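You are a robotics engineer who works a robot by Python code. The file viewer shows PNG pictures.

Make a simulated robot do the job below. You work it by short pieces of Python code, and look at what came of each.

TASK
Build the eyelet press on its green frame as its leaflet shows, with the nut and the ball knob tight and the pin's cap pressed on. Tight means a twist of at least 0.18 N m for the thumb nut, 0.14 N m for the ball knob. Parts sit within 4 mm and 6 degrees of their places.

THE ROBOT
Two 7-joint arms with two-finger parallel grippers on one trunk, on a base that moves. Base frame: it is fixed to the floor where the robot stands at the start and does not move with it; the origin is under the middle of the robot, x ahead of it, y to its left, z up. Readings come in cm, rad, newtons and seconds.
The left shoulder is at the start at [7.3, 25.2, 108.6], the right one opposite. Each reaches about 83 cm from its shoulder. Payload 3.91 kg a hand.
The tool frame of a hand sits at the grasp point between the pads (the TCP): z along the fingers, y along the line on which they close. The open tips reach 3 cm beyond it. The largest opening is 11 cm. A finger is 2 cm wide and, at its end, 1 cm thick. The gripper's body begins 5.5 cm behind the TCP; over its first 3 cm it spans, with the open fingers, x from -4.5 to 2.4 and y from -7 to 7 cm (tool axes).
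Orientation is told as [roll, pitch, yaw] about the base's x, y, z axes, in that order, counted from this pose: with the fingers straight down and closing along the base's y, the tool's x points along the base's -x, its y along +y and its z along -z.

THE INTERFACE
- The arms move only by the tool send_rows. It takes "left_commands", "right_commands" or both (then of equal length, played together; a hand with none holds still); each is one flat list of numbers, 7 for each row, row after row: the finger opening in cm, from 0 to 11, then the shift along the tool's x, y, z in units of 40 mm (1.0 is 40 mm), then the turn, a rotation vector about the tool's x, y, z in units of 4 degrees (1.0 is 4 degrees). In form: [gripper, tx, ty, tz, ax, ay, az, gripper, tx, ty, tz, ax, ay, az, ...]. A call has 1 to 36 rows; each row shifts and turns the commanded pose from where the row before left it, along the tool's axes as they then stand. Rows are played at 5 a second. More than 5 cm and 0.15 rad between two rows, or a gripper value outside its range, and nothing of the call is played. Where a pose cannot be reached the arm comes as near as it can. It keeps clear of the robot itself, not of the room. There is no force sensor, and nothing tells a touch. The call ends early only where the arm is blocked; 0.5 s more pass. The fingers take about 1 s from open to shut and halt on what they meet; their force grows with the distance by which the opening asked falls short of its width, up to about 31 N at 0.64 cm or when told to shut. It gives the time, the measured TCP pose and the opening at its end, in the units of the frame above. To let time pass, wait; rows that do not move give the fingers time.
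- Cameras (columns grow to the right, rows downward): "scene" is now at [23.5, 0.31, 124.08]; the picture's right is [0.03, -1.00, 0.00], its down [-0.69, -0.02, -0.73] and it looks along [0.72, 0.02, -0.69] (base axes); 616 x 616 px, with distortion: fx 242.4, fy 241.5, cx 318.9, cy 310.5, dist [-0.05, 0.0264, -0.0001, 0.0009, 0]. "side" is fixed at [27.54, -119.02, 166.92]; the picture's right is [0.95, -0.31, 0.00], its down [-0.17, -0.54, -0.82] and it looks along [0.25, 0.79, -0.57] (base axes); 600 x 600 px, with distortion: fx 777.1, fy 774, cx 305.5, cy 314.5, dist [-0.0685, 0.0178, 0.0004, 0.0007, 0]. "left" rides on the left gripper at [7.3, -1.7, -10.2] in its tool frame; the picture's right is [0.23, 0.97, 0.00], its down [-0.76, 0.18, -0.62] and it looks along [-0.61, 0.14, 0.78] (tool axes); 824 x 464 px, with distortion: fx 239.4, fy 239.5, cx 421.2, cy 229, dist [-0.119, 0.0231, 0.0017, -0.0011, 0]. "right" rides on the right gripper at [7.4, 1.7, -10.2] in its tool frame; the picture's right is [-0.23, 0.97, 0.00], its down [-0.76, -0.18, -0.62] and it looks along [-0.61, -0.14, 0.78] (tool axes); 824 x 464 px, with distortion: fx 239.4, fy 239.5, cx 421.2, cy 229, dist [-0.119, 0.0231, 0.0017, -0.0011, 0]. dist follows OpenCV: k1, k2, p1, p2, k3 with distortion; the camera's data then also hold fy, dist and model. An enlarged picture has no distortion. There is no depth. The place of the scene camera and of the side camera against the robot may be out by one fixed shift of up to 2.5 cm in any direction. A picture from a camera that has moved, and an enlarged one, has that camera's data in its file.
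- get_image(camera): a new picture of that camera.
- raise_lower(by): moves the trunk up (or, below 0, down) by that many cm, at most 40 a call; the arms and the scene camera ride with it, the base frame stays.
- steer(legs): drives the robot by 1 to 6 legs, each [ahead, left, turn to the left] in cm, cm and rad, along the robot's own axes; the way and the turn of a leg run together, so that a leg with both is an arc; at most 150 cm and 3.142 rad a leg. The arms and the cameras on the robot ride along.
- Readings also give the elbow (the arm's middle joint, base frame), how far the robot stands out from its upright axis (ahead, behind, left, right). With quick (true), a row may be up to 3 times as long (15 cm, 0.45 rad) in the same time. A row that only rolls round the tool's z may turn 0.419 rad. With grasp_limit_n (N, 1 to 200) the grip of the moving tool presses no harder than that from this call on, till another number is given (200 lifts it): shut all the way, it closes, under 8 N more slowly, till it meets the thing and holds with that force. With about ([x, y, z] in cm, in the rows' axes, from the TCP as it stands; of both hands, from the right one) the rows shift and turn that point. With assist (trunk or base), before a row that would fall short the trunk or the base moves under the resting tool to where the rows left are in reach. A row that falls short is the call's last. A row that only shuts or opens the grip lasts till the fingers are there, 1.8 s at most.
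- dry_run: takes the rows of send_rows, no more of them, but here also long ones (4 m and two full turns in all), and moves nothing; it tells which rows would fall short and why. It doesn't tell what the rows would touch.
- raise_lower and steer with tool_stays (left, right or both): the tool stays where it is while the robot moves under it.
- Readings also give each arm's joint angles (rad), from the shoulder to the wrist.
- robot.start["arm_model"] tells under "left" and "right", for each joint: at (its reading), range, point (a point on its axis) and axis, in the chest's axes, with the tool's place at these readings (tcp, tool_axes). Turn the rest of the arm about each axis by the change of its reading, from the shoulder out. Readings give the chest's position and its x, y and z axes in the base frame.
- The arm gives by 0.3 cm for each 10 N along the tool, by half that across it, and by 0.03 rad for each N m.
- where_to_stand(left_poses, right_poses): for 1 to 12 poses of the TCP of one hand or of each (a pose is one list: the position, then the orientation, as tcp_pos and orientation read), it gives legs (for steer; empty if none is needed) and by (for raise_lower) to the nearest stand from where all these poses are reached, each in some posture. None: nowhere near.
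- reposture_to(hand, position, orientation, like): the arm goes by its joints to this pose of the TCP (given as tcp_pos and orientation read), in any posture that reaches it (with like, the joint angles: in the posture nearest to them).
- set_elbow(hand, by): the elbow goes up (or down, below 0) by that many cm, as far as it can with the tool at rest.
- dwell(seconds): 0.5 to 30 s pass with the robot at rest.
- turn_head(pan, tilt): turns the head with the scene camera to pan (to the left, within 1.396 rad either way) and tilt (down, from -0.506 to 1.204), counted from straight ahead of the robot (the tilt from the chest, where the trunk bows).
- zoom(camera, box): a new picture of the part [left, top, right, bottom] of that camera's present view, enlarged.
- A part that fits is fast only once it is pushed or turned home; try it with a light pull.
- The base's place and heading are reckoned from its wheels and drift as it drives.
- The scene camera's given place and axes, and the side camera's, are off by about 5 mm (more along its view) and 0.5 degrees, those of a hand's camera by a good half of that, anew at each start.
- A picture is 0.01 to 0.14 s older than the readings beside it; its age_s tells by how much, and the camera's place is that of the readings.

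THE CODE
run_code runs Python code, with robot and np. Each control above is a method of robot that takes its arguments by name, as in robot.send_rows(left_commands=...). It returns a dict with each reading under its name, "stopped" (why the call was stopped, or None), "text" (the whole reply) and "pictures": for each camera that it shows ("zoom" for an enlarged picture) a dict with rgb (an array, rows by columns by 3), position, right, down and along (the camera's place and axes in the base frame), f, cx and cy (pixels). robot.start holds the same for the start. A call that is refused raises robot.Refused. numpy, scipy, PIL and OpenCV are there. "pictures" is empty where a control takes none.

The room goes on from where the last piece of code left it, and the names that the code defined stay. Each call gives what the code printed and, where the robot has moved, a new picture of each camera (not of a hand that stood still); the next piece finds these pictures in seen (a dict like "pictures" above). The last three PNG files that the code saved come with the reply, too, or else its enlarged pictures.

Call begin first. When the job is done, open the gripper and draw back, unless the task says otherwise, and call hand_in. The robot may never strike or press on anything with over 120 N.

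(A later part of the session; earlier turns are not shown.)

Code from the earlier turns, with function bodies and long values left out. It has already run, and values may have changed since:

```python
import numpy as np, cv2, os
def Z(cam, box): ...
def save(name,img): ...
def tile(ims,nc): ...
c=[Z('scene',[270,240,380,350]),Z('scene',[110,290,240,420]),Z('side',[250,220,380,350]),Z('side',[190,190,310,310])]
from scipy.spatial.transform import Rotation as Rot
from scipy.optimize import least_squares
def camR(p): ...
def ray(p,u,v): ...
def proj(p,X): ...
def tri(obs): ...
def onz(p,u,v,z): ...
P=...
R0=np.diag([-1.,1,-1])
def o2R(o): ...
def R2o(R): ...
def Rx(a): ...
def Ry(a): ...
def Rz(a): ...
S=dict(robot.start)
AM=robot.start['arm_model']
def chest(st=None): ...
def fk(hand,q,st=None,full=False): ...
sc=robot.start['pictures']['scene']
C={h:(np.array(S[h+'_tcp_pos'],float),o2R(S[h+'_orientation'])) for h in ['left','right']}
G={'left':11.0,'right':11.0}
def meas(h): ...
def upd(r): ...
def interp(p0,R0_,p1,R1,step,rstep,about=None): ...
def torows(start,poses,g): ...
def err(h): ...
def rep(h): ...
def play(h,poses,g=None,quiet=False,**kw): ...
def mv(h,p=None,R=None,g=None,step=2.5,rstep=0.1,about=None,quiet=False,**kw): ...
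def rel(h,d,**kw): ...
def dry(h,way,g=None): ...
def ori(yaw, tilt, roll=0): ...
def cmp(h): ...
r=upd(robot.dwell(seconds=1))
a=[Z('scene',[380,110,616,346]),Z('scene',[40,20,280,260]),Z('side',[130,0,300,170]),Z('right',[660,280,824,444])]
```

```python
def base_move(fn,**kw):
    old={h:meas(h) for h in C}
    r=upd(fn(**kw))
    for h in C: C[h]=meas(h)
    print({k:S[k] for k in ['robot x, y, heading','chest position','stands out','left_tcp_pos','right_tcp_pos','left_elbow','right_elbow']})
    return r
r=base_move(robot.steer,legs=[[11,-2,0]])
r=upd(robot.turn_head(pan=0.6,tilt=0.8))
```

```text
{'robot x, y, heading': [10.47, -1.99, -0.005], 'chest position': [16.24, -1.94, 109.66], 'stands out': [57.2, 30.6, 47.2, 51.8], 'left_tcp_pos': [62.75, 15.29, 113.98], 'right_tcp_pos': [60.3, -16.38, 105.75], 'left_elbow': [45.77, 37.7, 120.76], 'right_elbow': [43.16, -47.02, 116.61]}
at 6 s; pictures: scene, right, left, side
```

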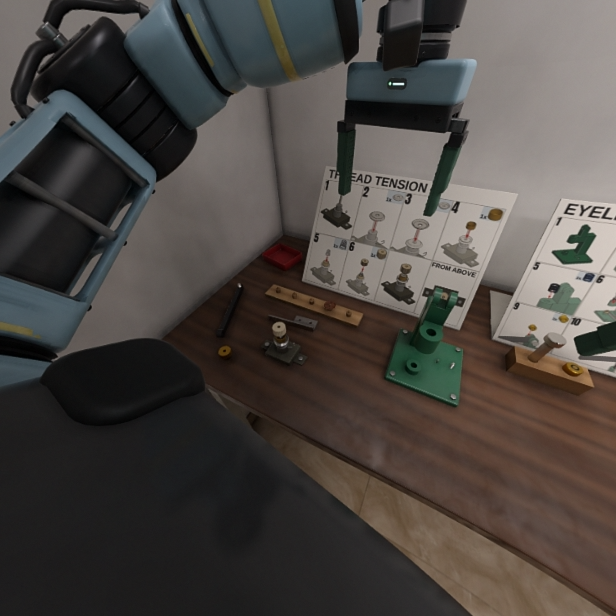

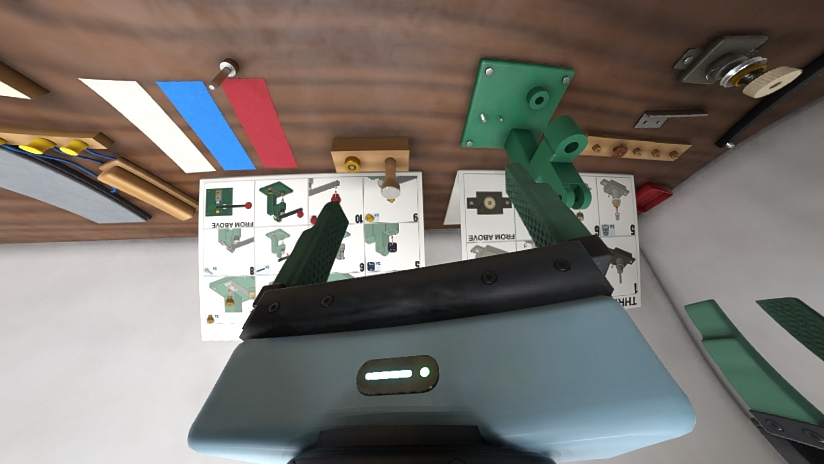

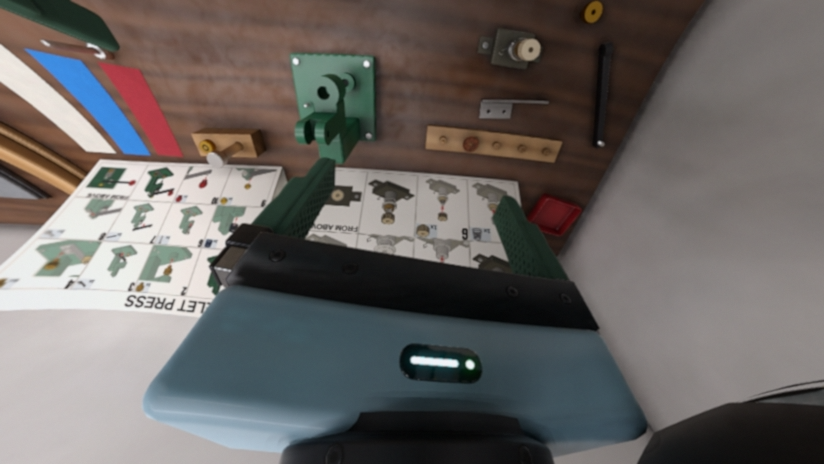

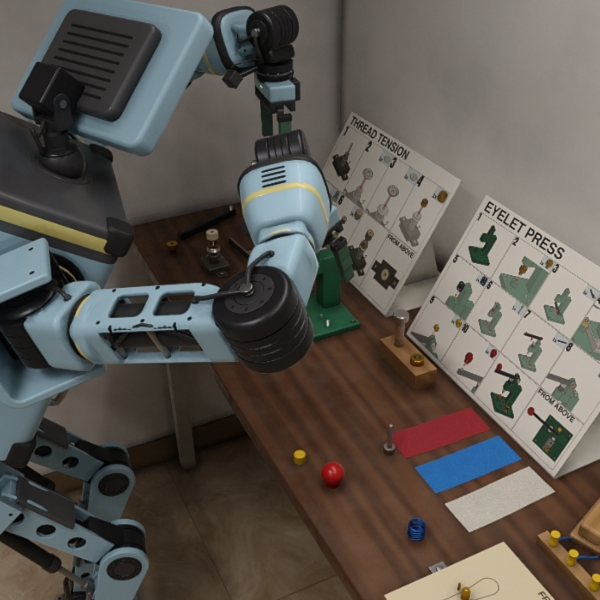

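```python
r=upd(robot.turn_head(pan=0.0,tilt=0.85))
SZ={'scene':(616,616),'side':(600,600),'left':(824,464),'right':(824,464)}
def pic(cam): return robot.get_image(camera=cam)['pictures'][cam]
def ZA(cam,X,zf=6,p=None):
    # enlarged picture round the 3D point X
    p=p or pic(cam); u,v=proj(p,X); W,H=SZ[cam]; w,h=W/zf,H/zf
    l=min(max(u-w/2,0),W-w); t=min(max(v-h/2,0),H-h)
    z=Z(cam,[l,t,min(W,l+w),min(H,t+h)]); z['cam']=cam
    if cam in C:
        z['cmd']=C[cam]; z['meas']=meas(cam); z['q']=list(S[cam+'_joint angles']); z['fk']=fk(cam,z['q']); z['grip']=S[cam+'_grip_width']
    z['base']=S['robot x, y, heading']
    return z
V={}
FC=np.array([67,0,85.])
V['r0']=ZA('right',FC,2.5); V['l0']=ZA('left',FC,3); V['s0']=ZA('scene',FC,4)
save('t1.png',V['r0']['rgb']);save('t2.png',V['l0']['rgb']);save('t3.png',V['s0']['rgb'])
for k in V: print(k,{a:b for a,b in V[k].items() if a in('position','f','cx','cy','fy','along')})
```

```text
r0 {'position': array([ 50.12, -19.23, 112.92]), 'along': array([ 0.821,  0.222, -0.526]), 'f': 496.3, 'cx': 179.8, 'cy': 468.3}
l0 {'position': array([ 55.34,  13.85, 124.36]), 'along': array([ 0.607,  0.14 , -0.782]), 'f': 579.1, 'cx': 706.0, 'cy': 550.0}
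s0 {'position': array([ 33.53,  -2.  , 123.14]), 'along': array([ 0.659, -0.002, -0.752]), 'f': 955.4, 'cx': 348.0, 'cy': 309.7}
at 7 s; pictures: scene, side, t1.png, t2.png, t3.png
```

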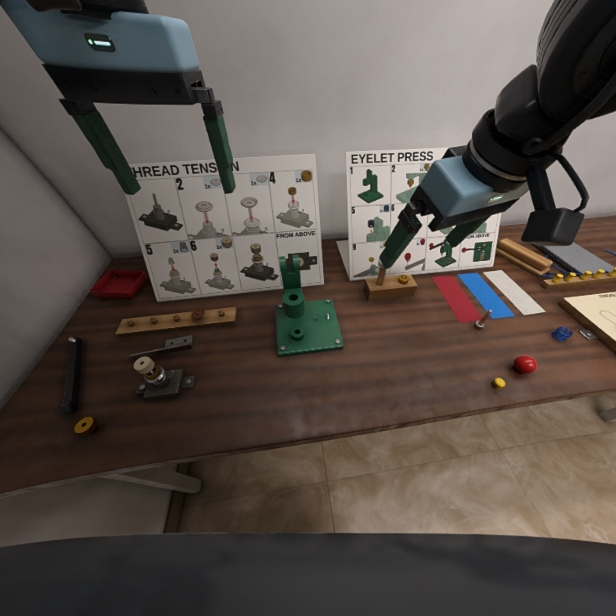

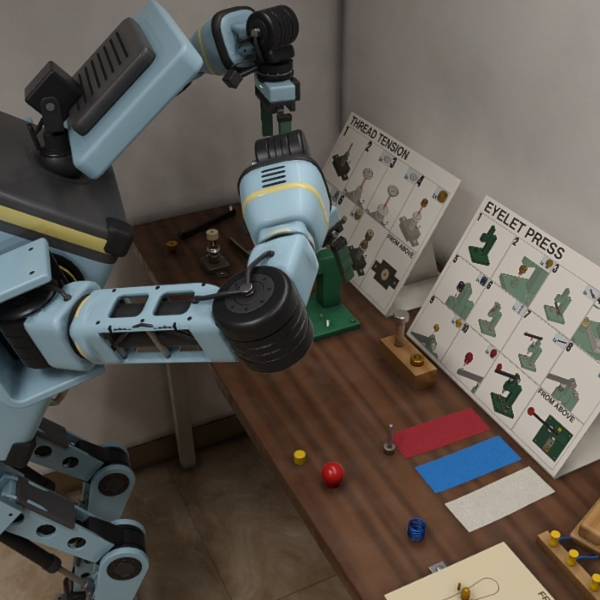

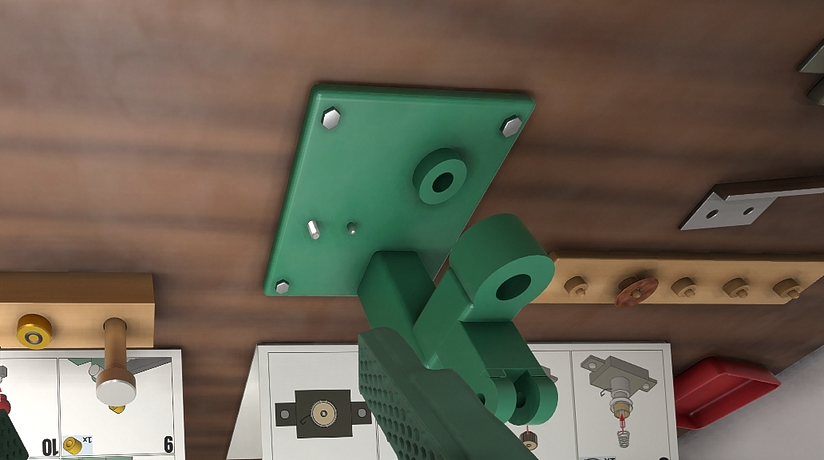

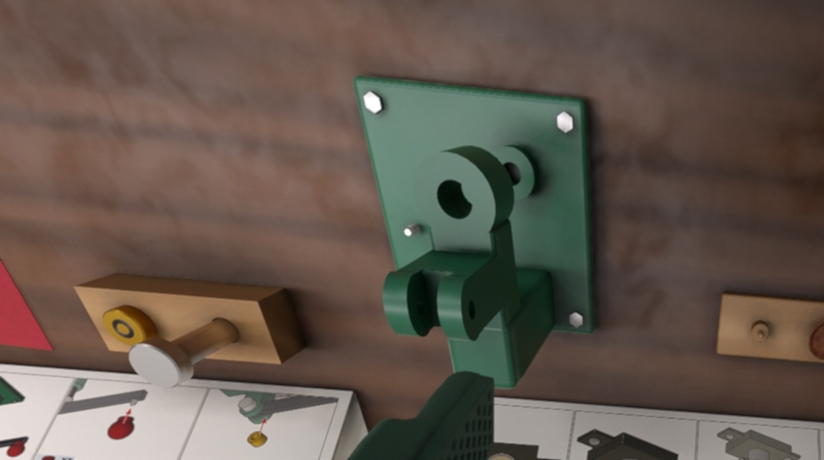

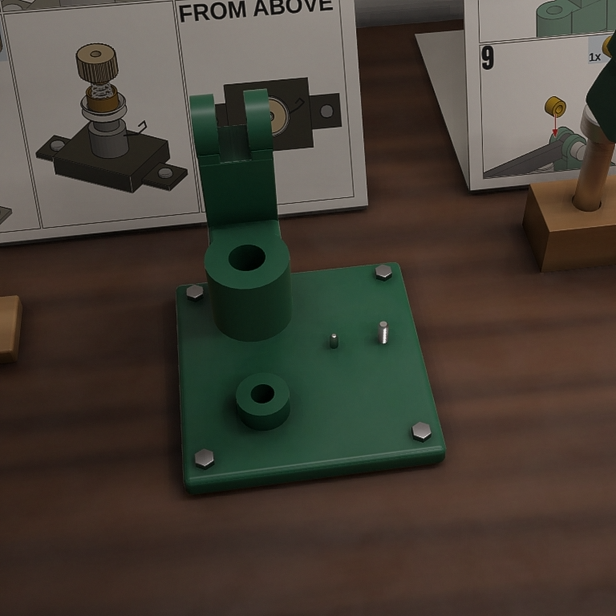

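```python
OB={'r0':{'bFR':(331.5,118),'bFL':(512.5,126),'bBR':(282.5,287),'socket':(443,182.5),'bore':(513.5,287),'stud':(315.5,235),'ram':(116,392),'die':(33.5,338)},
'l0':{'bFR':(372,102.5),'bFL':(564.5,122),'bBL':(575.5,320),'bore':(454.5,199),'stud':(407.5,232),'ram':(154,364),'die':(123.5,329)},
's0':{'bFR':(421.5,430),'bFL':(204.5,457),'bBR':(383.5,270.5),'bBL':(195,291),'socket':(262.5,394),'bore':(247,257.5),'stud':(383.5,324)}}
for n in ['bFR','bFL','bore','stud','ram','die']:
    X,e=tri([(V[k],*OB[k][n]) for k in ['r0','l0']]); s=''
    if n in OB['s0']:
        o,d=ray(V['s0'],*OB['s0'][n]); s=(np.eye(3)-np.outer(d,d))@(X-o)
    print(n,X,e,s, X-tri(P[n])[0])
```

```text
bFR [60.71  -5.21  81.374] [0.365 0.365] [-0.666  0.682 -0.514] [-1.652  0.772  0.352]
bFL [59.097  5.925 81.426] [0.354 0.354] [-0.752  0.737 -0.351] [-1.672  0.564  0.514]
bore [62.323  3.082 92.611] [0.35 0.35] [-0.591  0.743 -0.471] [-1.645  0.645  0.256]
stud [67.079 -3.413 82.387] [0.391 0.391] [-0.604  0.661 -0.547] [-1.737  0.698  0.371]
ram [ 75.883 -16.046  90.025] [0.408 0.408]  [-2.032  0.767  0.212]
die [ 76.885 -21.89   84.592] [0.433 0.433]  [-1.87   0.954  0.306]
at 7 s; pictures: none, as the robot has not moved
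```

```python
# frame axes (rough): origin = socket axis at plate top
FO=np.array([62.35,3.1,80.9]); FY=8.1
def F2B(x): return FO+np.array(x,float)@Rz(FY).T
def B2F(x): return (np.array(x,float)-FO)@Rz(FY)
OFF=np.array([-1.7,0.7,0.35])
for k in P: print(k,B2F(tri(P[k])[0]+OFF))
print('wall',[B2F(onz(sc,*uv,79.3)+OFF) for uv in [(17,444),(137,290),(130,283)]],[B2F(onz(sc,*uv,0)+OFF) for uv in [(195,470),(160,600)]])
print('leaf',[B2F(onz(sc,*uv,79.3)+OFF) for uv in [(192,296),(337,288),(361,283),(492,275)]])
sd=robot.start['pictures']['side']
print('leaf top',[B2F(tri([(sc,*a),(sd,*b)])[0]+OFF) for a,b in [((172,181),(352,112)),((333,176),(462,180)),((359,174),(487,195))]])
print('edge',[B2F(onz(sc,*uv,79.3)+OFF) for uv in [(200,425),(400,398),(600,379)]])
print('corner',tri([(sc,17,444),(sd,125,226)]))
print('clevis hole ray')
o,d=ray(c[2],295,703-616); o=B2F(o+OFF); d=d@Rz(FY); 
for w in [-1.3,-1.5]: print(o+d*(w-o[1])/d[1])
for nm,uv in [('col top near',(346,792-616)),('col top far',(419,769-616)),('col bot',(342,1022-616)),('arm bot',(242,887-616)),('clev bot1',(266,810-616)),('clev bot2',(322,798-616)),('clev top',(296,666-616))]:
    o,d=ray(c[2],*uv); o=B2F(o+OFF); d=d@Rz(FY); print(nm,o+d*(-1.5-o[1])/d[1])
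```

```text
socket [-0.037  0.051  1.491]
bore [-0.075  0.048 11.805]
dowel [ 3.8   -4.26   0.957]
stud [ 3.802 -7.117  1.465]
bFL [-2.83   3.394  0.362]
bFR [-2.852 -8.061  0.472]
bBR [ 8.812 -7.982  0.514]
fh1 [ 2.738 27.598 -1.246]
fh2 [ 3.    24.716 -1.164]
levstud [ 5.514 48.241  0.645]
tens [-6.995 26.249  7.072]
pintip [ -2.759 -40.835   4.656]
cap [-16.268 -36.396   0.438]
ball [-13.943 -42.995   1.111]
springtop [ -8.032 -56.871   1.338]
ram [ 11.02  -20.976   9.264]
die [ 11.001 -27.064   3.736]
redcorner [ -1.053 -51.709  -0.883]
wall [array([-20.756,  53.145,  -1.25 ]), array([21.491, 52.064, -1.25 ]), array([25.461, 55.863, -1.25 ])] [array([ -7.186,  55.451, -80.55 ]), array([-42.704,  56.614, -80.55 ])]
leaf [array([16.632, 34.417, -1.25 ]), array([15.569, -8.   , -1.25 ]), array([ 17.212, -15.701,  -1.25 ]), array([ 16.943, -59.208,  -1.25 ])]
leaf top [array([30.609, 33.788, 25.617]), array([31.004, -8.073, 25.563]), array([ 31.282, -15.351,  25.705])]
edge [array([-21.24 ,  23.215,  -1.25 ]), array([-20.108, -14.569,  -1.25 ]), array([-20.774, -57.561,  -1.25 ])]
corner (array([36.501, 53.043, 78.673]), array([0.314, 0.314]))
clevis hole ray
[ 3.653 -1.3   16.384]
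[ 3.553 -1.5   16.507]
col top near [ 5.943 -1.5   11.746]
col top far [ 9.358 -1.5   11.985]
col bot [ 5.931 -1.5    0.271]
arm bot [ 1.155 -1.5    8.418]
clev bot1 [ 2.256 -1.5   11.832]
clev bot2 [ 4.83  -1.5   11.743]
clev top [ 3.586 -1.5   18.187]
at 7 s; pictures: none, as the robot has not moved
```

```python
def boxsd(X,lo,hi):
    lo=np.array(lo,float);hi=np.array(hi,float);q=np.abs(X-(lo+hi)/2)-(hi-lo)/2
    return np.linalg.norm(np.maximum(q,0),axis=1)+np.minimum(q.max(1),0)
def cylsd(X,cx,cy,r,z0,z1):
    q=np.stack([np.hypot(X[:,0]-cx,X[:,1]-cy)-r,np.abs(X[:,2]-(z0+z1)/2)-(z1-z0)/2],1)
    return np.linalg.norm(np.maximum(q,0),axis=1)+np.minimum(q.max(1),0)
def leafsd(X,w0,w1):
    Y=(X-[16,0,-1])@Ry(29.5); return boxsd(Y,[0,w0,0],[5,w1,31])
OBS={'table':lambda X:boxsd(X,[-20.8,-150,-4],[45,53.5,-1.0]),'wall':lambda X:55.3-X[:,1],
'leaf1':lambda X:leafsd(X,-8,34.5),'leaf2':lambda X:leafsd(X-[1,0,0],-59.5,-15.5),
'plate':lambda X:boxsd(X,[-3.9,-9.1,-1],[9.9,4.4,0.2]),'column':lambda X:boxsd(X,[5.9,-1.6,0],[9.4,1.6,12]),
'arm':lambda X:boxsd(X,[0,-1.4,8.3],[6,1.4,11.8]),'head':lambda X:cylsd(X,0,0,1.65,8.2,11.8),'clevis':lambda X:boxsd(X,[2.2,-1.5,11.8],[4.9,1.5,18]),
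'socket':lambda X:cylsd(X,0,0,1.4,0,1.5),'block':lambda X:boxsd(X,[9,-29.6,-1],[13.2,-18.4,2.7]),'ram':lambda X:cylsd(X,11,-21,1.2,0,9.3),
'tension':lambda X:np.minimum(cylsd(X,-7,26.2,1.5,-1,7.1),boxsd(X,[-9.5,21.5,-1],[-4.5,31,1])),'rack':lambda X:boxsd(X,[7,15,-1],[11.5,41,1.8]),
'pin':lambda X:cylsd(X,-2.8,-40.8,0.8,-1,4.7),'cap':lambda X:cylsd(X,-16.3,-36.4,0.8,-1,0.5),'ball':lambda X:cylsd(X,-13.9,-43,1.6,-1,2.8),'spring':lambda X:cylsd(X,-8,-56.9,1.2,-1,1.5),
'board':lambda X:boxsd(X,[-22,-100,-1],[2,-63,1.5]),'lever':lambda X:boxsd(X,[-10,46,-1],[6.5,49,0.7]),'tray':lambda X:boxsd(X,[19,40,-1],[30,53,2])}
def boxpts(lo,hi,s=0.5):
    ax=[np.linspace(a,b,max(2,int(np.ceil((b-a)/s))+1)) for a,b in zip(lo,hi)]
    X=np.stack(np.meshgrid(*ax,indexing='ij'),-1).reshape(-1,3)
    m=((X==np.array(lo))|(X==np.array(hi))).any(1); return X[m]
def handpts(h,g):
    sy=1 if h=='right' else -1; o={}
    f=np.vstack([boxpts([-1,g/2,0.8],[1,g/2+1.0,3.0],0.33),boxpts([-1,g/2,-3.8],[1,g/2+1.5,0.8]),boxpts([-1.2,g/2,-5.5],[1.2,g/2+1.7,-3.8])])
    o['finger']=(np.vstack([f,f*[1,-1,1]]),0)
    o['body']=(boxpts([-2.4,-6.3,-10.5],[2.4,6.3,-5.5],0.7),0)
    o['back']=(boxpts([-4.5,-3,-11],[-2.4,3,-6.5],0.7),0)
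    o['cam']=(np.array([[8.2,1.9*sy,-11.3],[5.5,1.3*sy,-12.5]]),2.7)
    o['wrist']=(np.array([[0,0,-11.],[0,0,-13.5],[0,0,-16]]),3.6)
    o['wrist2']=(np.array([[0,0,-19.]]),5.2)
    return o
def clear(h,p,R,g,skip=(),n=3,elbow=None):
    res=[]; hp={k:(X@R.T+p,r) for k,(X,r) in handpts(h,g).items()}
    if elbow is not None:
        w=p-19*R[:,2]; e=np.array(elbow); hp['fore']=(np.array([w+(e-w)*t for t in np.linspace(0.2,1,9)]),6.5)
    for k,(X,r) in hp.items():
        Y=B2F(X)
        for o,f in OBS.items():
            if o in skip: continue
            res.append((round(float(f(Y).min()-r),2),k,o))
    return sorted(res)[:n]
def pathclear(h,way,g=None,skip=(),n=3,start=None):
    g=G[h] if g is None else g; cur=start or C[h]; best={}
    for p,R in way:
        for pp,RR in interp(*cur,np.array(p,float),R,1.0,0.06):
            for d_,k,o in clear(h,pp,RR,g,skip,6): best[(k,o)]=min(best.get((k,o),99),d_)
        cur=(np.array(p,float),R)
    return sorted([(v,)+k for k,v in best.items()])[:n]
CT={'right':np.array([7.33,1.74,-10.2]),'left':np.array([7.34,-1.7,-10.3])}
def look(h,cam,tgt,roll=0,ang=15):
    cam=np.array(cam,float); d=np.array(tgt,float)-cam; d/=np.linalg.norm(d)
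    yaw=np.degrees(np.arctan2(d[1],d[0])); t=np.degrees(np.arccos(-d[2]))
    R=Rot.from_rotvec(d*np.radians(roll)).as_matrix()@ori(yaw,t-ang)
    return cam-R@CT[h],R
W=[look('right',F2B([-14,-16,22]),F2B([3,-2,6]),0),look('right',F2B([0,-26,22]),F2B([3,-2,6]),0),look('right',F2B([-3,-24,20]),F2B([3,-2,6]),-50),look('right',F2B([-20,-8,16]),F2B([3,-2,6]),-40),look('right',F2B([-20,-8,16]),F2B([3,-2,6]),45)]
for w in W: print(w[0],np.degrees(R2o(w[1])),clear('right',*w,11))
print(pathclear('right',W))
dry('right',W)
```

```text
[60.202 -6.944 99.586] [  0.    -39.001  47.572] [(6.9, 'finger', 'head'), (7.51, 'finger', 'clevis'), (7.55, 'finger', 'arm')]
[ 67.545 -10.364 100.121] [  0.    -41.515  90.975] [(9.39, 'finger', 'ram'), (10.03, 'finger', 'clevis'), (10.88, 'finger', 'head')]
[62.016 -8.69  98.321] [-45.25  -23.185 136.451] [(6.38, 'finger', 'clevis'), (9.84, 'finger', 'head'), (9.94, 'finger', 'arm')]
[54.696 -1.375 96.51 ] [-46.752 -35.569  72.477] [(6.21, 'finger', 'head'), (7.0, 'finger', 'clevis'), (7.76, 'finger', 'arm')]
[56.037 -7.2   94.104] [ 50.188 -31.952 -30.886] [(5.7, 'finger', 'head'), (6.55, 'finger', 'arm'), (6.83, 'finger', 'clevis')]
[(4.95, 'finger', 'head'), (5.62, 'finger', 'clevis'), (6.17, 'finger', 'arm')]
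right hand would fall short: row 2, 3, 4 (row 2: joint 7 at its end (1 is at the shoulder); short by 5.0 cm and 0.471 rad; another posture of the arm reaches the last pose; with assist the robot looks for a place from which the rows are in reach)
at 7 s; pictures: scene, side
```

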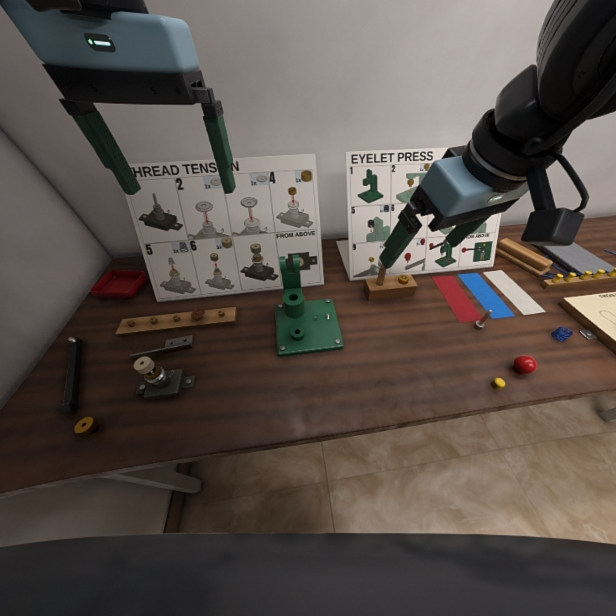

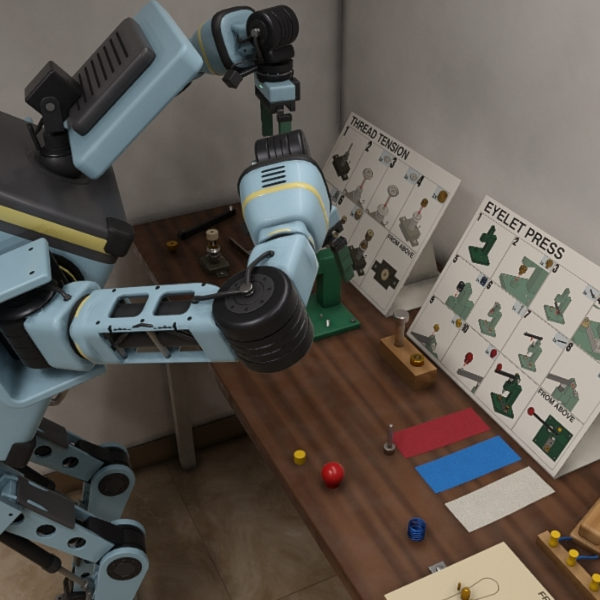

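```python
def ikstep(h,q,p,R,it=60,st=None,null=None):
    q=np.array(q,float); lim=np.array(AM[h]['range'])
    def f(q):
        a,b=fk(h,q,st); return np.r_[(p-a)/20,Rot.from_matrix(R@b.T).as_rotvec()]
    for i in range(it):
        e=f(q)
        if np.abs(e).max()<1e-4: break
        J=np.stack([(e-f(q+np.eye(7)[k]*1e-5))/1e-5 for k in range(7)],1)
        dq=J.T@np.linalg.solve(J@J.T+1e-4*np.eye(6),e); dq*=min(1,0.3/np.abs(dq).max())
        q=np.clip(q+dq,lim[:,0],lim[:,1])
    return q,np.abs(f(q)).max()
def sim(h,way,q=None,start=None,show=True):
    q=np.array(S[h+'_joint angles'] if q is None else q,float); cur=start or C[h]
    for p,R in way:
        worst=0
        for pp,RR in interp(*cur,np.array(p,float),R,4,0.2):
            q,e=ikstep(h,q,pp,RR,15); worst=max(worst,e)
        cur=(np.array(p,float),R)
        if show: print(' q',np.round(q,2),'elb',np.round(fk(h,q,full=True)[2][3],0),'worst',round(worst,4))
    return q
T=F2B([3,-2,6])
W=[look('right',F2B([-18,-12,19]),T,0),look('right',F2B([-20,-8,16]),T,50),look('right',F2B([-8,-20,24]),T,90),look('right',F2B([1,-23,23]),T,170),look('right',F2B([-14,-12,25]),T,179),look('right',F2B([-10,-2,30]),T,179)]
for w in W: print(w[0],np.degrees(R2o(w[1])),clear('right',*w,11))
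print(pathclear('right',W))
sim('right',W)
dry('right',W)
```

```text
[57.534 -5.898 98.044] [  0.    -45.799  33.563] [(6.02, 'finger', 'head'), (7.08, 'finger', 'arm'), (8.05, 'finger', 'clevis')]
[55.956 -7.396 93.746] [ 53.216 -28.16  -34.344] [(5.82, 'finger', 'head'), (6.64, 'finger', 'arm'), (6.91, 'finger', 'clevis')]
[ 64.417 -12.416  95.95 ] [ 50.504   9.671 -11.809] [(7.96, 'finger', 'clevis'), (9.06, 'finger', 'table'), (10.18, 'finger', 'head')]
[ 65.351 -13.365  92.887] [ 18.35   64.566 -64.352] [(4.51, 'finger', 'ram'), (4.79, 'body', 'ram'), (6.87, 'back', 'ram')]
[53.336 -6.111 94.529] [   1.488   61.057 -139.438] [(8.95, 'finger', 'head'), (10.47, 'finger', 'arm'), (11.54, 'finger', 'plate')]
[54.146  1.591 98.44 ] [   0.656   43.437 -170.57 ] [(7.33, 'finger', 'head'), (7.98, 'finger', 'arm'), (8.66, 'finger', 'clevis')]
[(4.51, 'finger', 'ram'), (4.79, 'body', 'ram'), (5.78, 'finger', 'head')]
 q [ 2.19  0.62 -1.56  2.3  -2.22  1.23 -1.92] elb [ 46. -44. 111.] worst 0.0001
 q [ 1.76  0.74 -1.41  2.45 -2.69  1.21 -1.02] elb [ 43. -48. 100.] worst 0.0
 q [ 1.91  0.82 -1.33  1.75 -1.13  0.97 -2.09] elb [ 42. -49. 105.] worst 0.0001
 q [ 1.81  0.8  -1.37  1.55 -0.7   0.99 -1.45] elb [ 42. -49. 102.] worst 0.0
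 q [ 1.73  0.72 -1.41  2.51 -2.76  1.24  1.15] elb [ 43. -47.  99.] worst 0.0118
 q [ 1.89  0.11 -1.28  2.15 -2.43  2.01  1.52] elb [ 51. -28. 102.] worst 0.0
right hand would fall short: row 5 (row 5: joint 4 at its end (1 is at the shoulder); short by 0.5 cm and 0.035 rad; another posture of the arm reaches the last pose; with assist the robot looks for a place from which the rows are in reach)
at 7 s; pictures: scene, side
```

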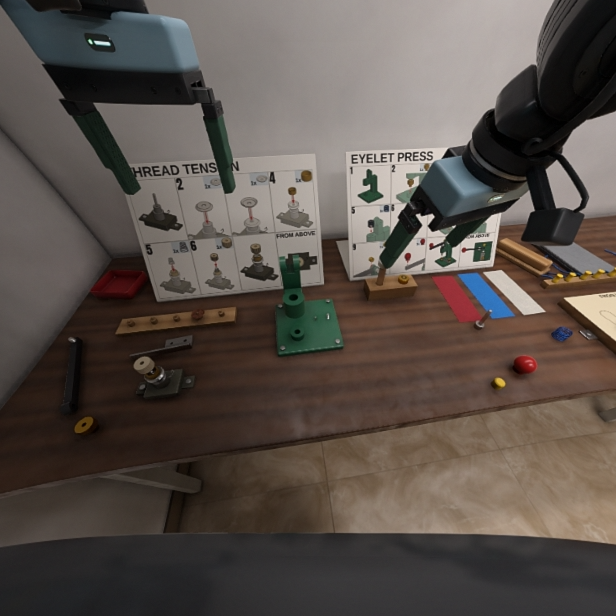

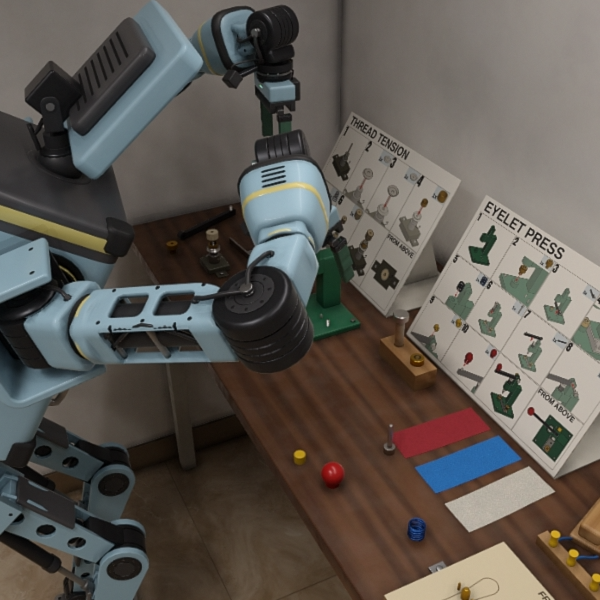

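```python
W=[W[0],W[1],W[2],W[3],look('right',F2B([-8,-16,26]),T,179)]
print(pathclear('right',W))
for i,w in enumerate(W):
    mv('right',*w)
    V['r%d'%(i+1)]=ZA('right',F2B([3,-2,6.5]),2.4); cmp('right')
save('t1.png',tile([V['r%d'%i]['rgb'] for i in (1,2)],1))
save('t2.png',tile([V['r%d'%i]['rgb'] for i in (3,4)],1))
save('t3.png',V['r5']['rgb'])
```

```text
[(4.51, 'finger', 'ram'), (4.79, 'body', 'ram'), (5.78, 'finger', 'head')]
right tcp [57.57 -6.14 98.16] err [ 0.036 -0.242  0.116] rot [-0.077 -0.028  0.102] grip 11.03 q [2.187, 0.635, -1.543, 2.311, -2.211, 1.239, -1.932] elb [46.53, -44.58, 110.68]
cmd [57.534 -5.898 98.044] meas [57.57 -6.14 98.16] fk [57.514 -6.18  98.084] rot fk-meas [ 0.07  -0.023  0.009]
 cam in tool [  7.382   1.734 -10.299]  by fk [  7.27    1.74  -10.309] by cmd [  7.371   1.493 -10.457] [-27.462 -34.517  98.828]
right tcp [55.88 -7.71 93.82] err [-0.076 -0.314  0.074] rot [ 0.191 -0.097  0.023] grip 11.03 q [1.747, 0.754, -1.389, 2.457, -2.683, 1.206, -1.033] elb [42.6, -47.81, 99.73]
cmd [55.956 -7.396 93.746] meas [55.88 -7.71 93.82] fk [55.814 -7.746 93.801] rot fk-meas [ 0.039 -0.035  0.076]
 cam in tool [  7.295   1.777 -10.362]  by fk [  7.26    1.836 -10.302] by cmd [  7.167   1.578 -10.611] [-27.44  -34.482  98.754]
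right tcp [ 64.28 -12.34  95.89] err [-0.137  0.076 -0.06 ] rot [ 0.119 -0.13   0.383] grip 11.03 q [1.847, 0.803, -1.236, 1.758, -1.176, 1.016, -2.07] elb [42.55, -49.4, 103.03]
cmd [ 64.417 -12.416  95.95 ] meas [ 64.28 -12.34  95.89] fk [ 64.231 -12.364  95.85 ] rot fk-meas [0.111 0.104 0.037]
 cam in tool [  7.194   1.888 -10.307]  by fk [  7.181   1.952 -10.294] by cmd [  7.299   1.797 -10.251] [-27.462 -34.455  98.941]
right tcp [ 65.34 -13.37  92.99] err [-0.011 -0.005  0.103] rot [ 0.184 -0.231  0.032] grip 11.03 q [1.758, 0.787, -1.286, 1.552, -0.757, 1.018, -1.414] elb [42.28, -48.72, 100.77]
cmd [ 65.351 -13.365  92.887] meas [ 65.34 -13.37  92.99] fk [ 65.279 -13.314  93.082] rot fk-meas [ 0.14  -0.035  0.157]
 cam in tool [  7.458   1.698 -10.28 ]  by fk [  7.366   1.731 -10.283] by cmd [  7.531   1.652 -10.348] [-27.329 -34.425  98.812]
right tcp [57.42 -9.42 95.49] err [-0.066 -0.257  0.338] rot [0.222 0.17  0.029] grip 11.03 q [2.145, 0.941, -1.696, 2.288, -2.084, 0.562, 0.553] elb [39.88, -52.39, 108.56]
cmd [57.486 -9.163 95.152] meas [57.42 -9.42 95.49] fk [57.456 -9.404 95.436] rot fk-meas [-0.038 -0.031 -0.013]
 cam in tool [  7.415   1.729 -10.194]  by fk [  7.438   1.716 -10.251] by cmd [  7.53    1.856 -10.603] [-27.395 -34.543  98.742]
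at 18 s; pictures: scene, right, side, t1.png, t2.png, t3.png
```

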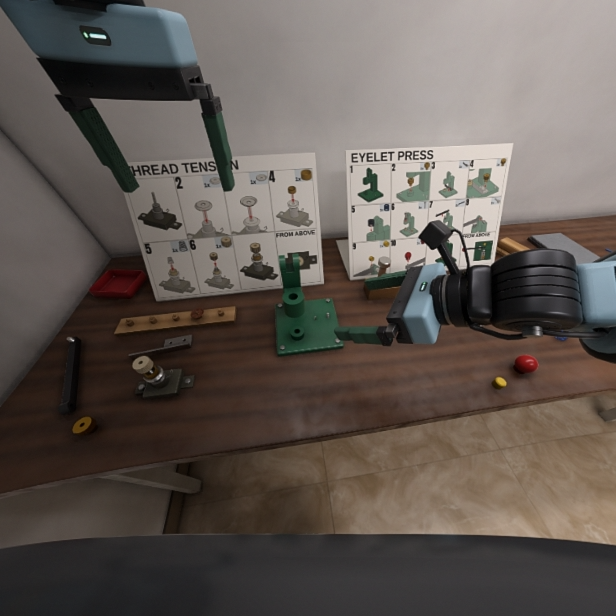

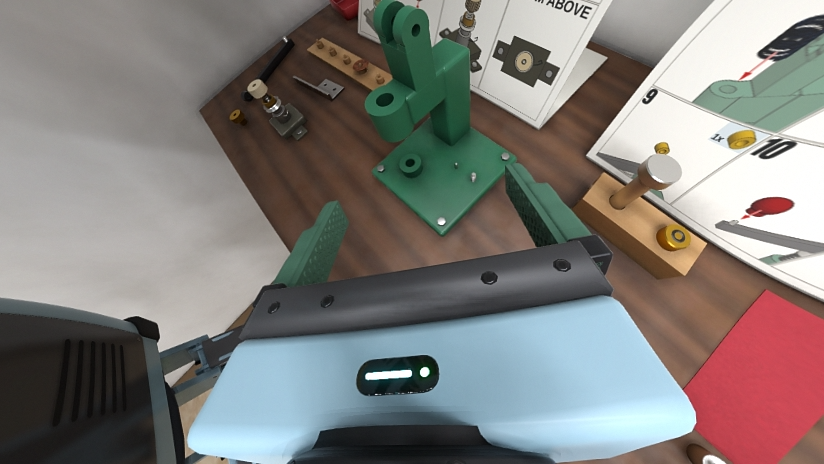

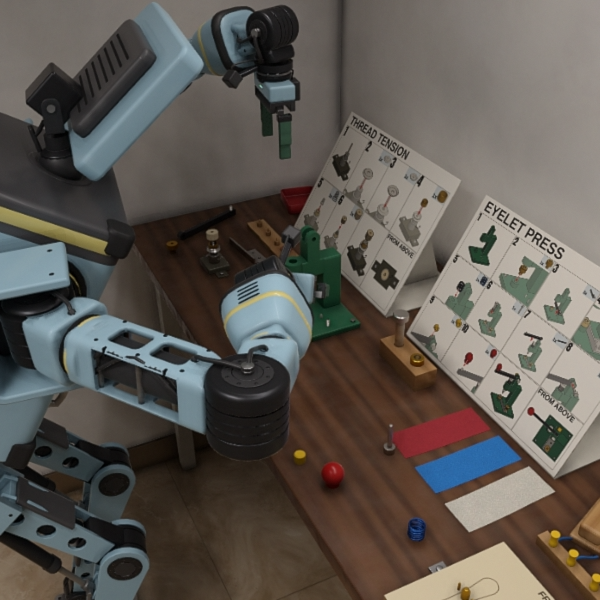

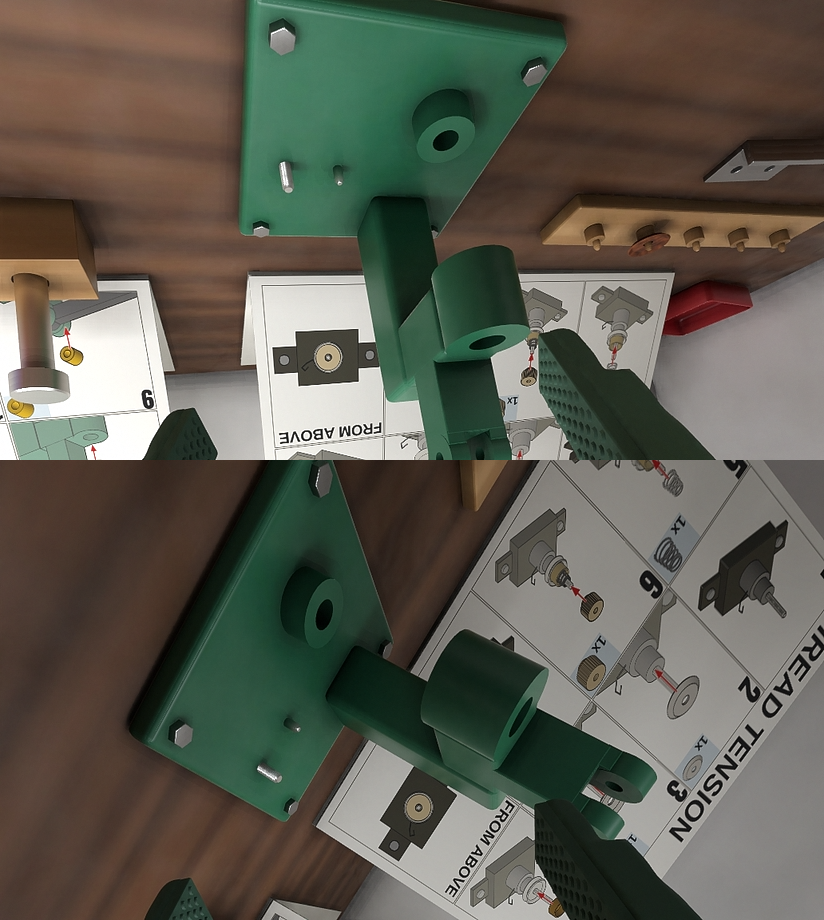

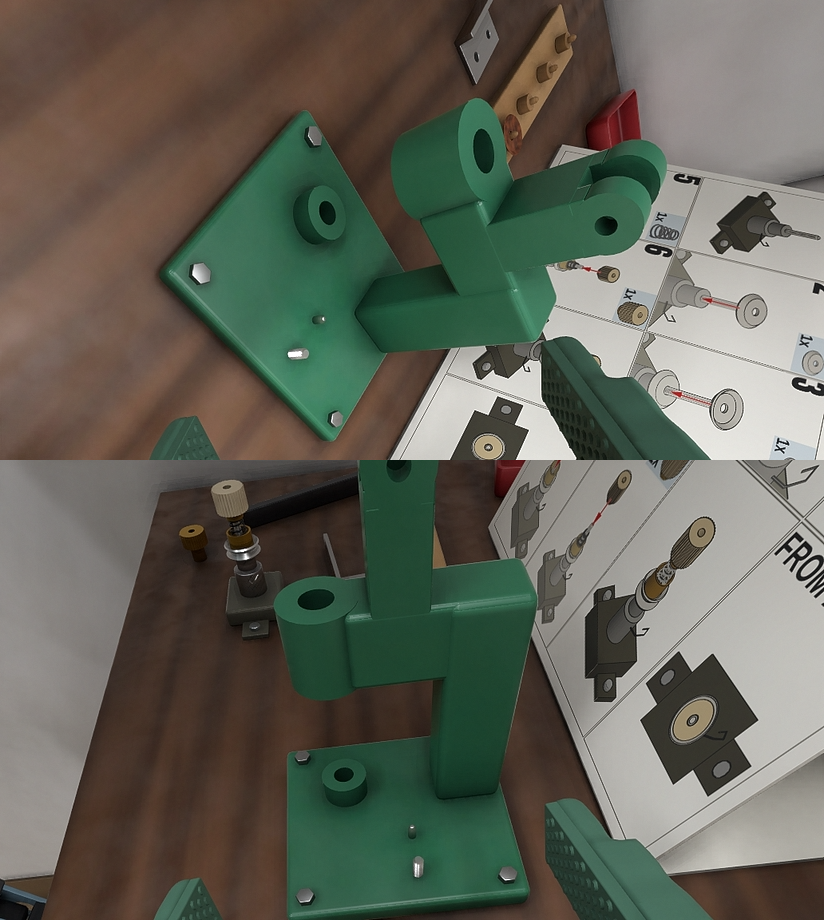

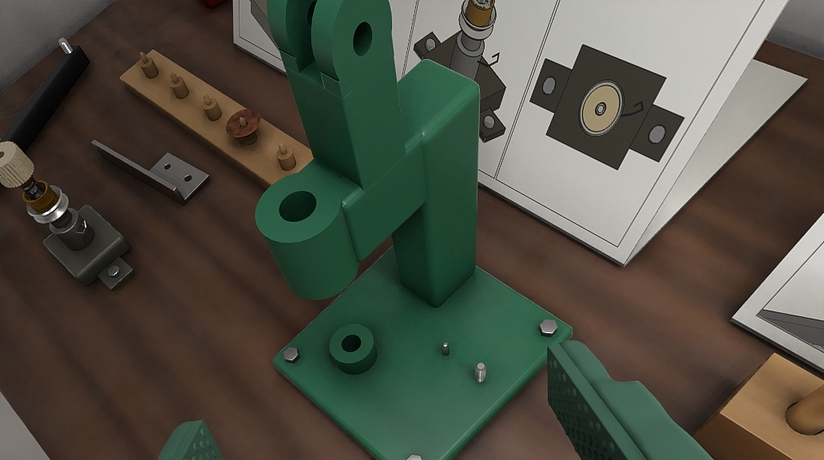

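```python
OB['r0'].update({'dot':(323,413),'fh1':(748.5,211.5),'fh2':(711.5,214)})
OB['r1']={'bFR':(282,41),'bFL':(535,75),'bBR':(261.5,231),'socket':(446.5,140),'bore':(488,342),'stud':(288,189),'dowel':(339.5,182.5),'dot':(327,357),'fh2':(737,170)}
OB['r2']={'bFR':(183,275),'bFL':(323,22),'bBR':(293.5,349),'socket':(325,154),'bore':(520,255),'stud':(278.5,317.5),'dowel':(297,269),'dot':(417,345)}
OB['r3']={'bFR':(201,273),'bFL':(315.5,136.5),'bBR':(337,418),'socket':(327,212.5),'bore':(484.5,150),'stud':(304,354),'dowel':(322,320),'chR':(606,225),'dot':(488,447),'fh1':(488.5,34),'fh2':(476,57)}
OB['r4']={'bFR':(305.5,436),'bFL':(303,296),'bBR':(508,413),'socket':(344,314.5),'bore':(316,139),'stud':(419,401),'dowel':(412.5,368),'dot':(693.5,259.5)}
OB['r5']={'bFL':(291,354),'bBR':(548.5,326),'socket':(351.5,343),'bore':(297,206),'stud':(481,366),'dowel':(445,345),'chR':(362,38),'dot':(600.5,109.5),'fh1':(167.5,166),'fh2':(188.5,178.5)}
def withpose(p,pos,R):
    q=dict(p); q['position']=pos; q['right'],q['down'],q['along']=R.T; return q
def RV(v): return Rot.from_rotvec(v).as_matrix()
CR={h:np.mean([V[k]['meas'][1].T@camR(V[k]) for k in V if k[0]==h[0]],0) for h in ['left','right']}
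for h in CR: u_,s_,vt_=np.linalg.svd(CR[h]); CR[h]=u_@vt_
def toolpose(p,src):
    h=p['cam']
    if src=='cam': R=camR(p)@CR[h].T; return p['position']-R@CT[h],R
    if src=='avg':
        ps=[toolpose(p,s) for s in ('cam','meas','fk')]
        return np.mean([a for a,b in ps],0),Rot.from_matrix([b for a,b in ps]).mean().as_matrix()
    return p[src]
def BA(keys,src,sp=0.1,sr=0.002,show=True):
    h=V[keys[0]]['cam']
    names=sorted({n for k in keys for n in OB[k] if sum(n in OB[j] for j in keys)>1})
    X0=np.array([tri([(V[k],*OB[k][n]) for k in keys if n in OB[k]])[0] for n in names])
    def cams(x):
        out={}
        for i,k in enumerate(keys):
            p,R=toolpose(V[k],src); d=x[7+6*i:13+6*i]; p=p+d[:3]; R=RV(d[3:])@R
            out[k]=withpose(V[k],p+R@(CT[h]+x[:3]),R@RV(x[3:6])@CR[h]); out[k]['f']=V[k]['f']*(1+x[6])
        return out
    n0=7+6*len(keys)
    def f(x,px=False):
        cs=cams(x); X=x[n0:].reshape(-1,3); r=[]
        for k in keys:
            for n in OB[k]:
                if n in names: r+=list((proj(cs[k],X[names.index(n)])-OB[k][n])/0.6)
        if px: return np.array(r)*0.6
        return np.r_[r,x[:3]/0.4,x[3:6]/0.007,x[6]/0.003,(x[7:n0].reshape(-1,6)/np.r_[[sp]*3,[sr]*3]).ravel()]
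    s=least_squares(f,np.r_[np.zeros(n0),X0.ravel()],loss='soft_l1',f_scale=2,x_scale='jac')
    x=s.x; cov=np.sqrt(np.diag(np.linalg.inv(s.jac.T@s.jac)))
    print(src,'cost',round(s.cost,1),'px rms',f(x,True).std().round(2),'dt',x[:3],'+-',cov[:3],'dr',np.degrees(x[3:6]),'df',x[6].round(4))
    if show:
        d=x[7:n0].reshape(-1,6).copy(); d[:,3:]=np.degrees(d[:,3:]); print(d)
        for n,X in zip(names,x[n0:].reshape(-1,3)): print(n,X,B2F(X))
    return x,dict(zip(names,x[n0:].reshape(-1,3))),cams(x)
RK=['r%d'%i for i in range(6)]
for src in ['cam','meas','fk','cmd']: BA(RK,src,show=False)
xr,PT,CS=BA(RK,'avg')
```

```text
cam cost 37.1 px rms 0.45 dt [ 0.399  0.15  -0.456] +- [0.099 0.068 0.233] dr [-0.114  0.26   0.138] df -0.0007
meas cost 39.6 px rms 0.45 dt [ 0.397  0.133 -0.385] +- [0.098 0.069 0.227] dr [-0.11   0.245  0.094] df -0.0005
fk cost 40.4 px rms 0.45 dt [ 0.382  0.169 -0.43 ] +- [0.1   0.07  0.227] dr [-0.071  0.247  0.051] df -0.0004
cmd cost 44.4 px rms 0.47 dt [ 0.537  0.139 -0.692] +- [0.106 0.073 0.256] dr [-0.037  0.323  0.057] df -0.0007
avg cost 37.6 px rms 0.45 dt [ 0.395  0.151 -0.426] +- [0.098 0.068 0.228] dr [-0.097  0.249  0.092] df -0.0006
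[[ 0.023  0.041 -0.032 -0.007 -0.038  0.068]
 [ 0.008 -0.072 -0.028 -0.039  0.078 -0.141]
 [-0.082 -0.02   0.078  0.035 -0.061 -0.004]
 [ 0.012 -0.019 -0.005  0.082  0.023 -0.052]
 [ 0.04   0.04  -0.047 -0.042  0.163 -0.091]
 [-0.006  0.027  0.039 -0.032 -0.205  0.274]]
bBR [71.68  -3.718 81.878] [ 8.277 -8.064  0.978]
bFL [58.78   5.786 81.79 ] [-3.156  3.162  0.89 ]
bFR [60.367 -5.32  81.757] [-3.15  -8.057  0.857]
bore [62.001  3.016 92.927] [-0.358 -0.034 12.027]
chR [65.848  1.969 97.504] [ 3.304 -1.612 16.604]
dot [81.125  3.318 85.993] [18.619 -2.43   5.093]
dowel [66.322 -0.79  82.235] [ 3.385 -4.411  1.335]
fh1 [60.79  29.93  80.507] [ 2.236 26.782 -0.393]
fh2 [61.465 27.187 80.47 ] [ 2.517 23.971 -0.43 ]
socket [61.994  2.991 82.8  ] [-0.368 -0.058  1.9  ]
stud [66.745 -3.514 82.721] [ 3.419 -7.167  1.821]
at 18 s; pictures: none, as the robot has not moved
```

```python
FO=np.array([62.0,3.0,81.35]); FY=8.1
OBS['table']=lambda X:boxsd(X,[-20.8,-150,-4],[45,53.5,-0.9])
way=[(C['right'][0]+[0,-8,8],C['right'][1]),([66,-30,108],ori(10,50,90)),([66,-30,108],ori(0,60,0))]
print(pathclear('right',way)); sim('right',way); dry('right',way)
T=F2B([3,0,6])
WL=[look('left',F2B([-16,14,21]),T,0),look('left',F2B([-14,14,18]),T,-50),look('left',F2B([-6,20,24]),T,-90),look('left',F2B([2,22,26]),T,-165),look('left',F2B([-8,16,27]),T,-179)]
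for w in WL: print(w[0],np.degrees(R2o(w[1])),clear('left',*w,11))
print(pathclear('left',WL)); sim('left',WL); dry('left',WL)
```

```text
[(9.33, 'finger', 'head'), (10.22, 'finger', 'arm'), (11.7, 'finger', 'clevis')]
 q [ 2.39  1.18 -1.7   2.28 -1.46  0.61  0.05] elb [ 33. -57. 112.] worst 0.0001
 q [ 2.61  1.14 -1.76  2.13 -1.92  1.1  -0.64] elb [ 32. -56. 116.] worst 0.0001
 q [ 2.73  1.11 -1.95  2.25 -2.26  1.14 -1.81] elb [ 33. -56. 117.] worst 0.0
every row is in reach
[55.888 10.24  99.728] [  0.    -42.561 -28.284] [(6.91, 'finger', 'head'), (7.91, 'finger', 'arm'), (8.28, 'finger', 'clevis')]
[58.013 12.914 95.034] [-47.879 -24.921  23.305] [(4.1, 'finger', 'clevis'), (4.73, 'finger', 'head'), (5.13, 'finger', 'arm')]
[61.301 17.493 96.519] [-51.594   9.451  20.626] [(6.63, 'finger', 'clevis'), (7.46, 'finger', 'tension'), (8.22, 'body', 'tension')]
[61.432 19.465 95.895] [-22.424  59.848  70.853] [(7.36, 'body', 'tension'), (7.84, 'finger', 'tension'), (8.3, 'back', 'tension')]
[53.863 13.101 96.627] [ -1.272  57.746 130.798] [(9.6, 'back', 'tension'), (9.71, 'finger', 'head'), (10.47, 'finger', 'clevis')]
[(4.02, 'finger', 'clevis'), (4.73, 'finger', 'head'), (5.13, 'finger', 'arm')]
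 q [ 2.21  0.88 -1.46  2.43 -2.05  1.3  -2.  ] elb [ 42.  47. 111.] worst 0.0
 q [ 1.88  1.12 -1.37  2.38 -2.14  0.83 -1.5 ] elb [ 35.  52. 105.] worst 0.0
 q [ 1.91  1.14 -1.33  1.96 -1.09  0.89 -2.06] elb [ 35.  52. 106.] worst 0.0
 q [ 1.88  1.17 -1.4   1.84 -0.72  0.9  -1.37] elb [ 34.  53. 105.] worst 0.0
 q [ 2.09  1.24 -1.61  2.51 -2.26  0.69  0.77] elb [ 32.  54. 108.] worst 0.0383
left hand would fall short: row 5 (row 5: joint 4 at its end (1 is at the shoulder); short by 0.4 cm and 0.017 rad; the last pose is in reach with the trunk moved by 5.0 cm; with assist the robot looks for a place from which the rows are in reach)
at 18 s; pictures: scene, side
```

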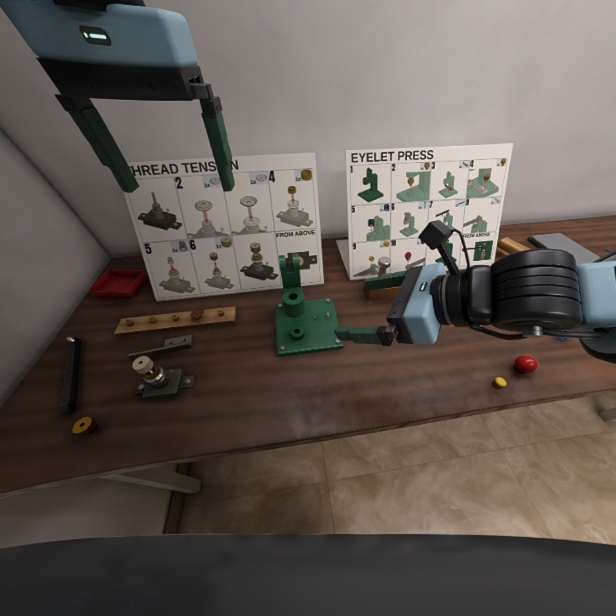

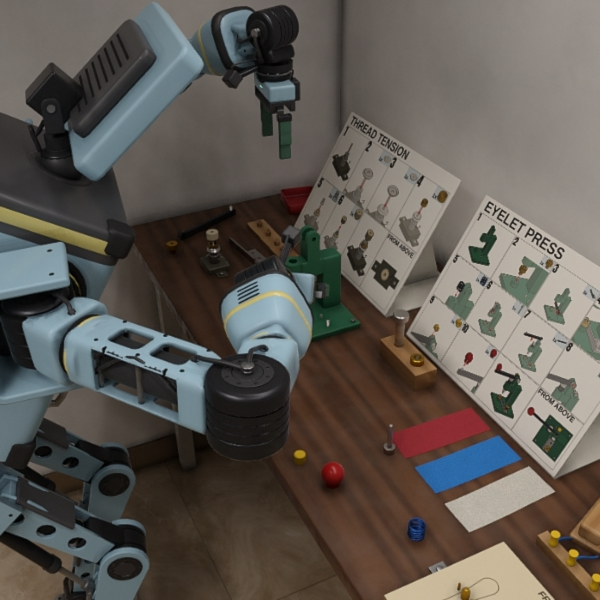

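```python
for w in way: mv('right',*w,quiet=True)
r=base_move(robot.steer,legs=[[0,-9,0]])
FG={}
for g in [11,7,3,0]:
    mv('right',g=g,quiet=True); mv('left',g=g,quiet=True)
    for h in ['right','left']:
        gg=S[h+'_grip_width']; p=pic(h); tp,tR=meas(h)
        FG[h,g]=[ZA(h,tp+tR@np.array([0,s*(gg/2+0.3),1.5]),6,p) for s in ((-1,1) if g>4 else (0,))]
        print(h,g,gg)
for h in ['right','left']:
    save(h+'.png',tile([z['rgb'] for g in [11,7,3,0] for z in FG[h,g]],2))
```

```text
{'robot x, y, heading': [10.51, -10.87, -0.007], 'chest position': [16.21, -11.05, 109.63], 'stands out': [58.4, 30.6, 47.1, 60.9], 'left_tcp_pos': [62.76, 6.23, 114.2], 'right_tcp_pos': [65.63, -39.15, 108.12], 'left_elbow': [45.84, 28.89, 120.65], 'right_elbow': [32.83, -65.04, 116.16]}
right 11 11.03
left 11 11.01
right 7 6.99
left 7 7.0
right 3 3.01
left 3 3.0
right 0 0.0
left 0 0.0
at 33 s; pictures: scene, right, left, side, right.png, left.png
```

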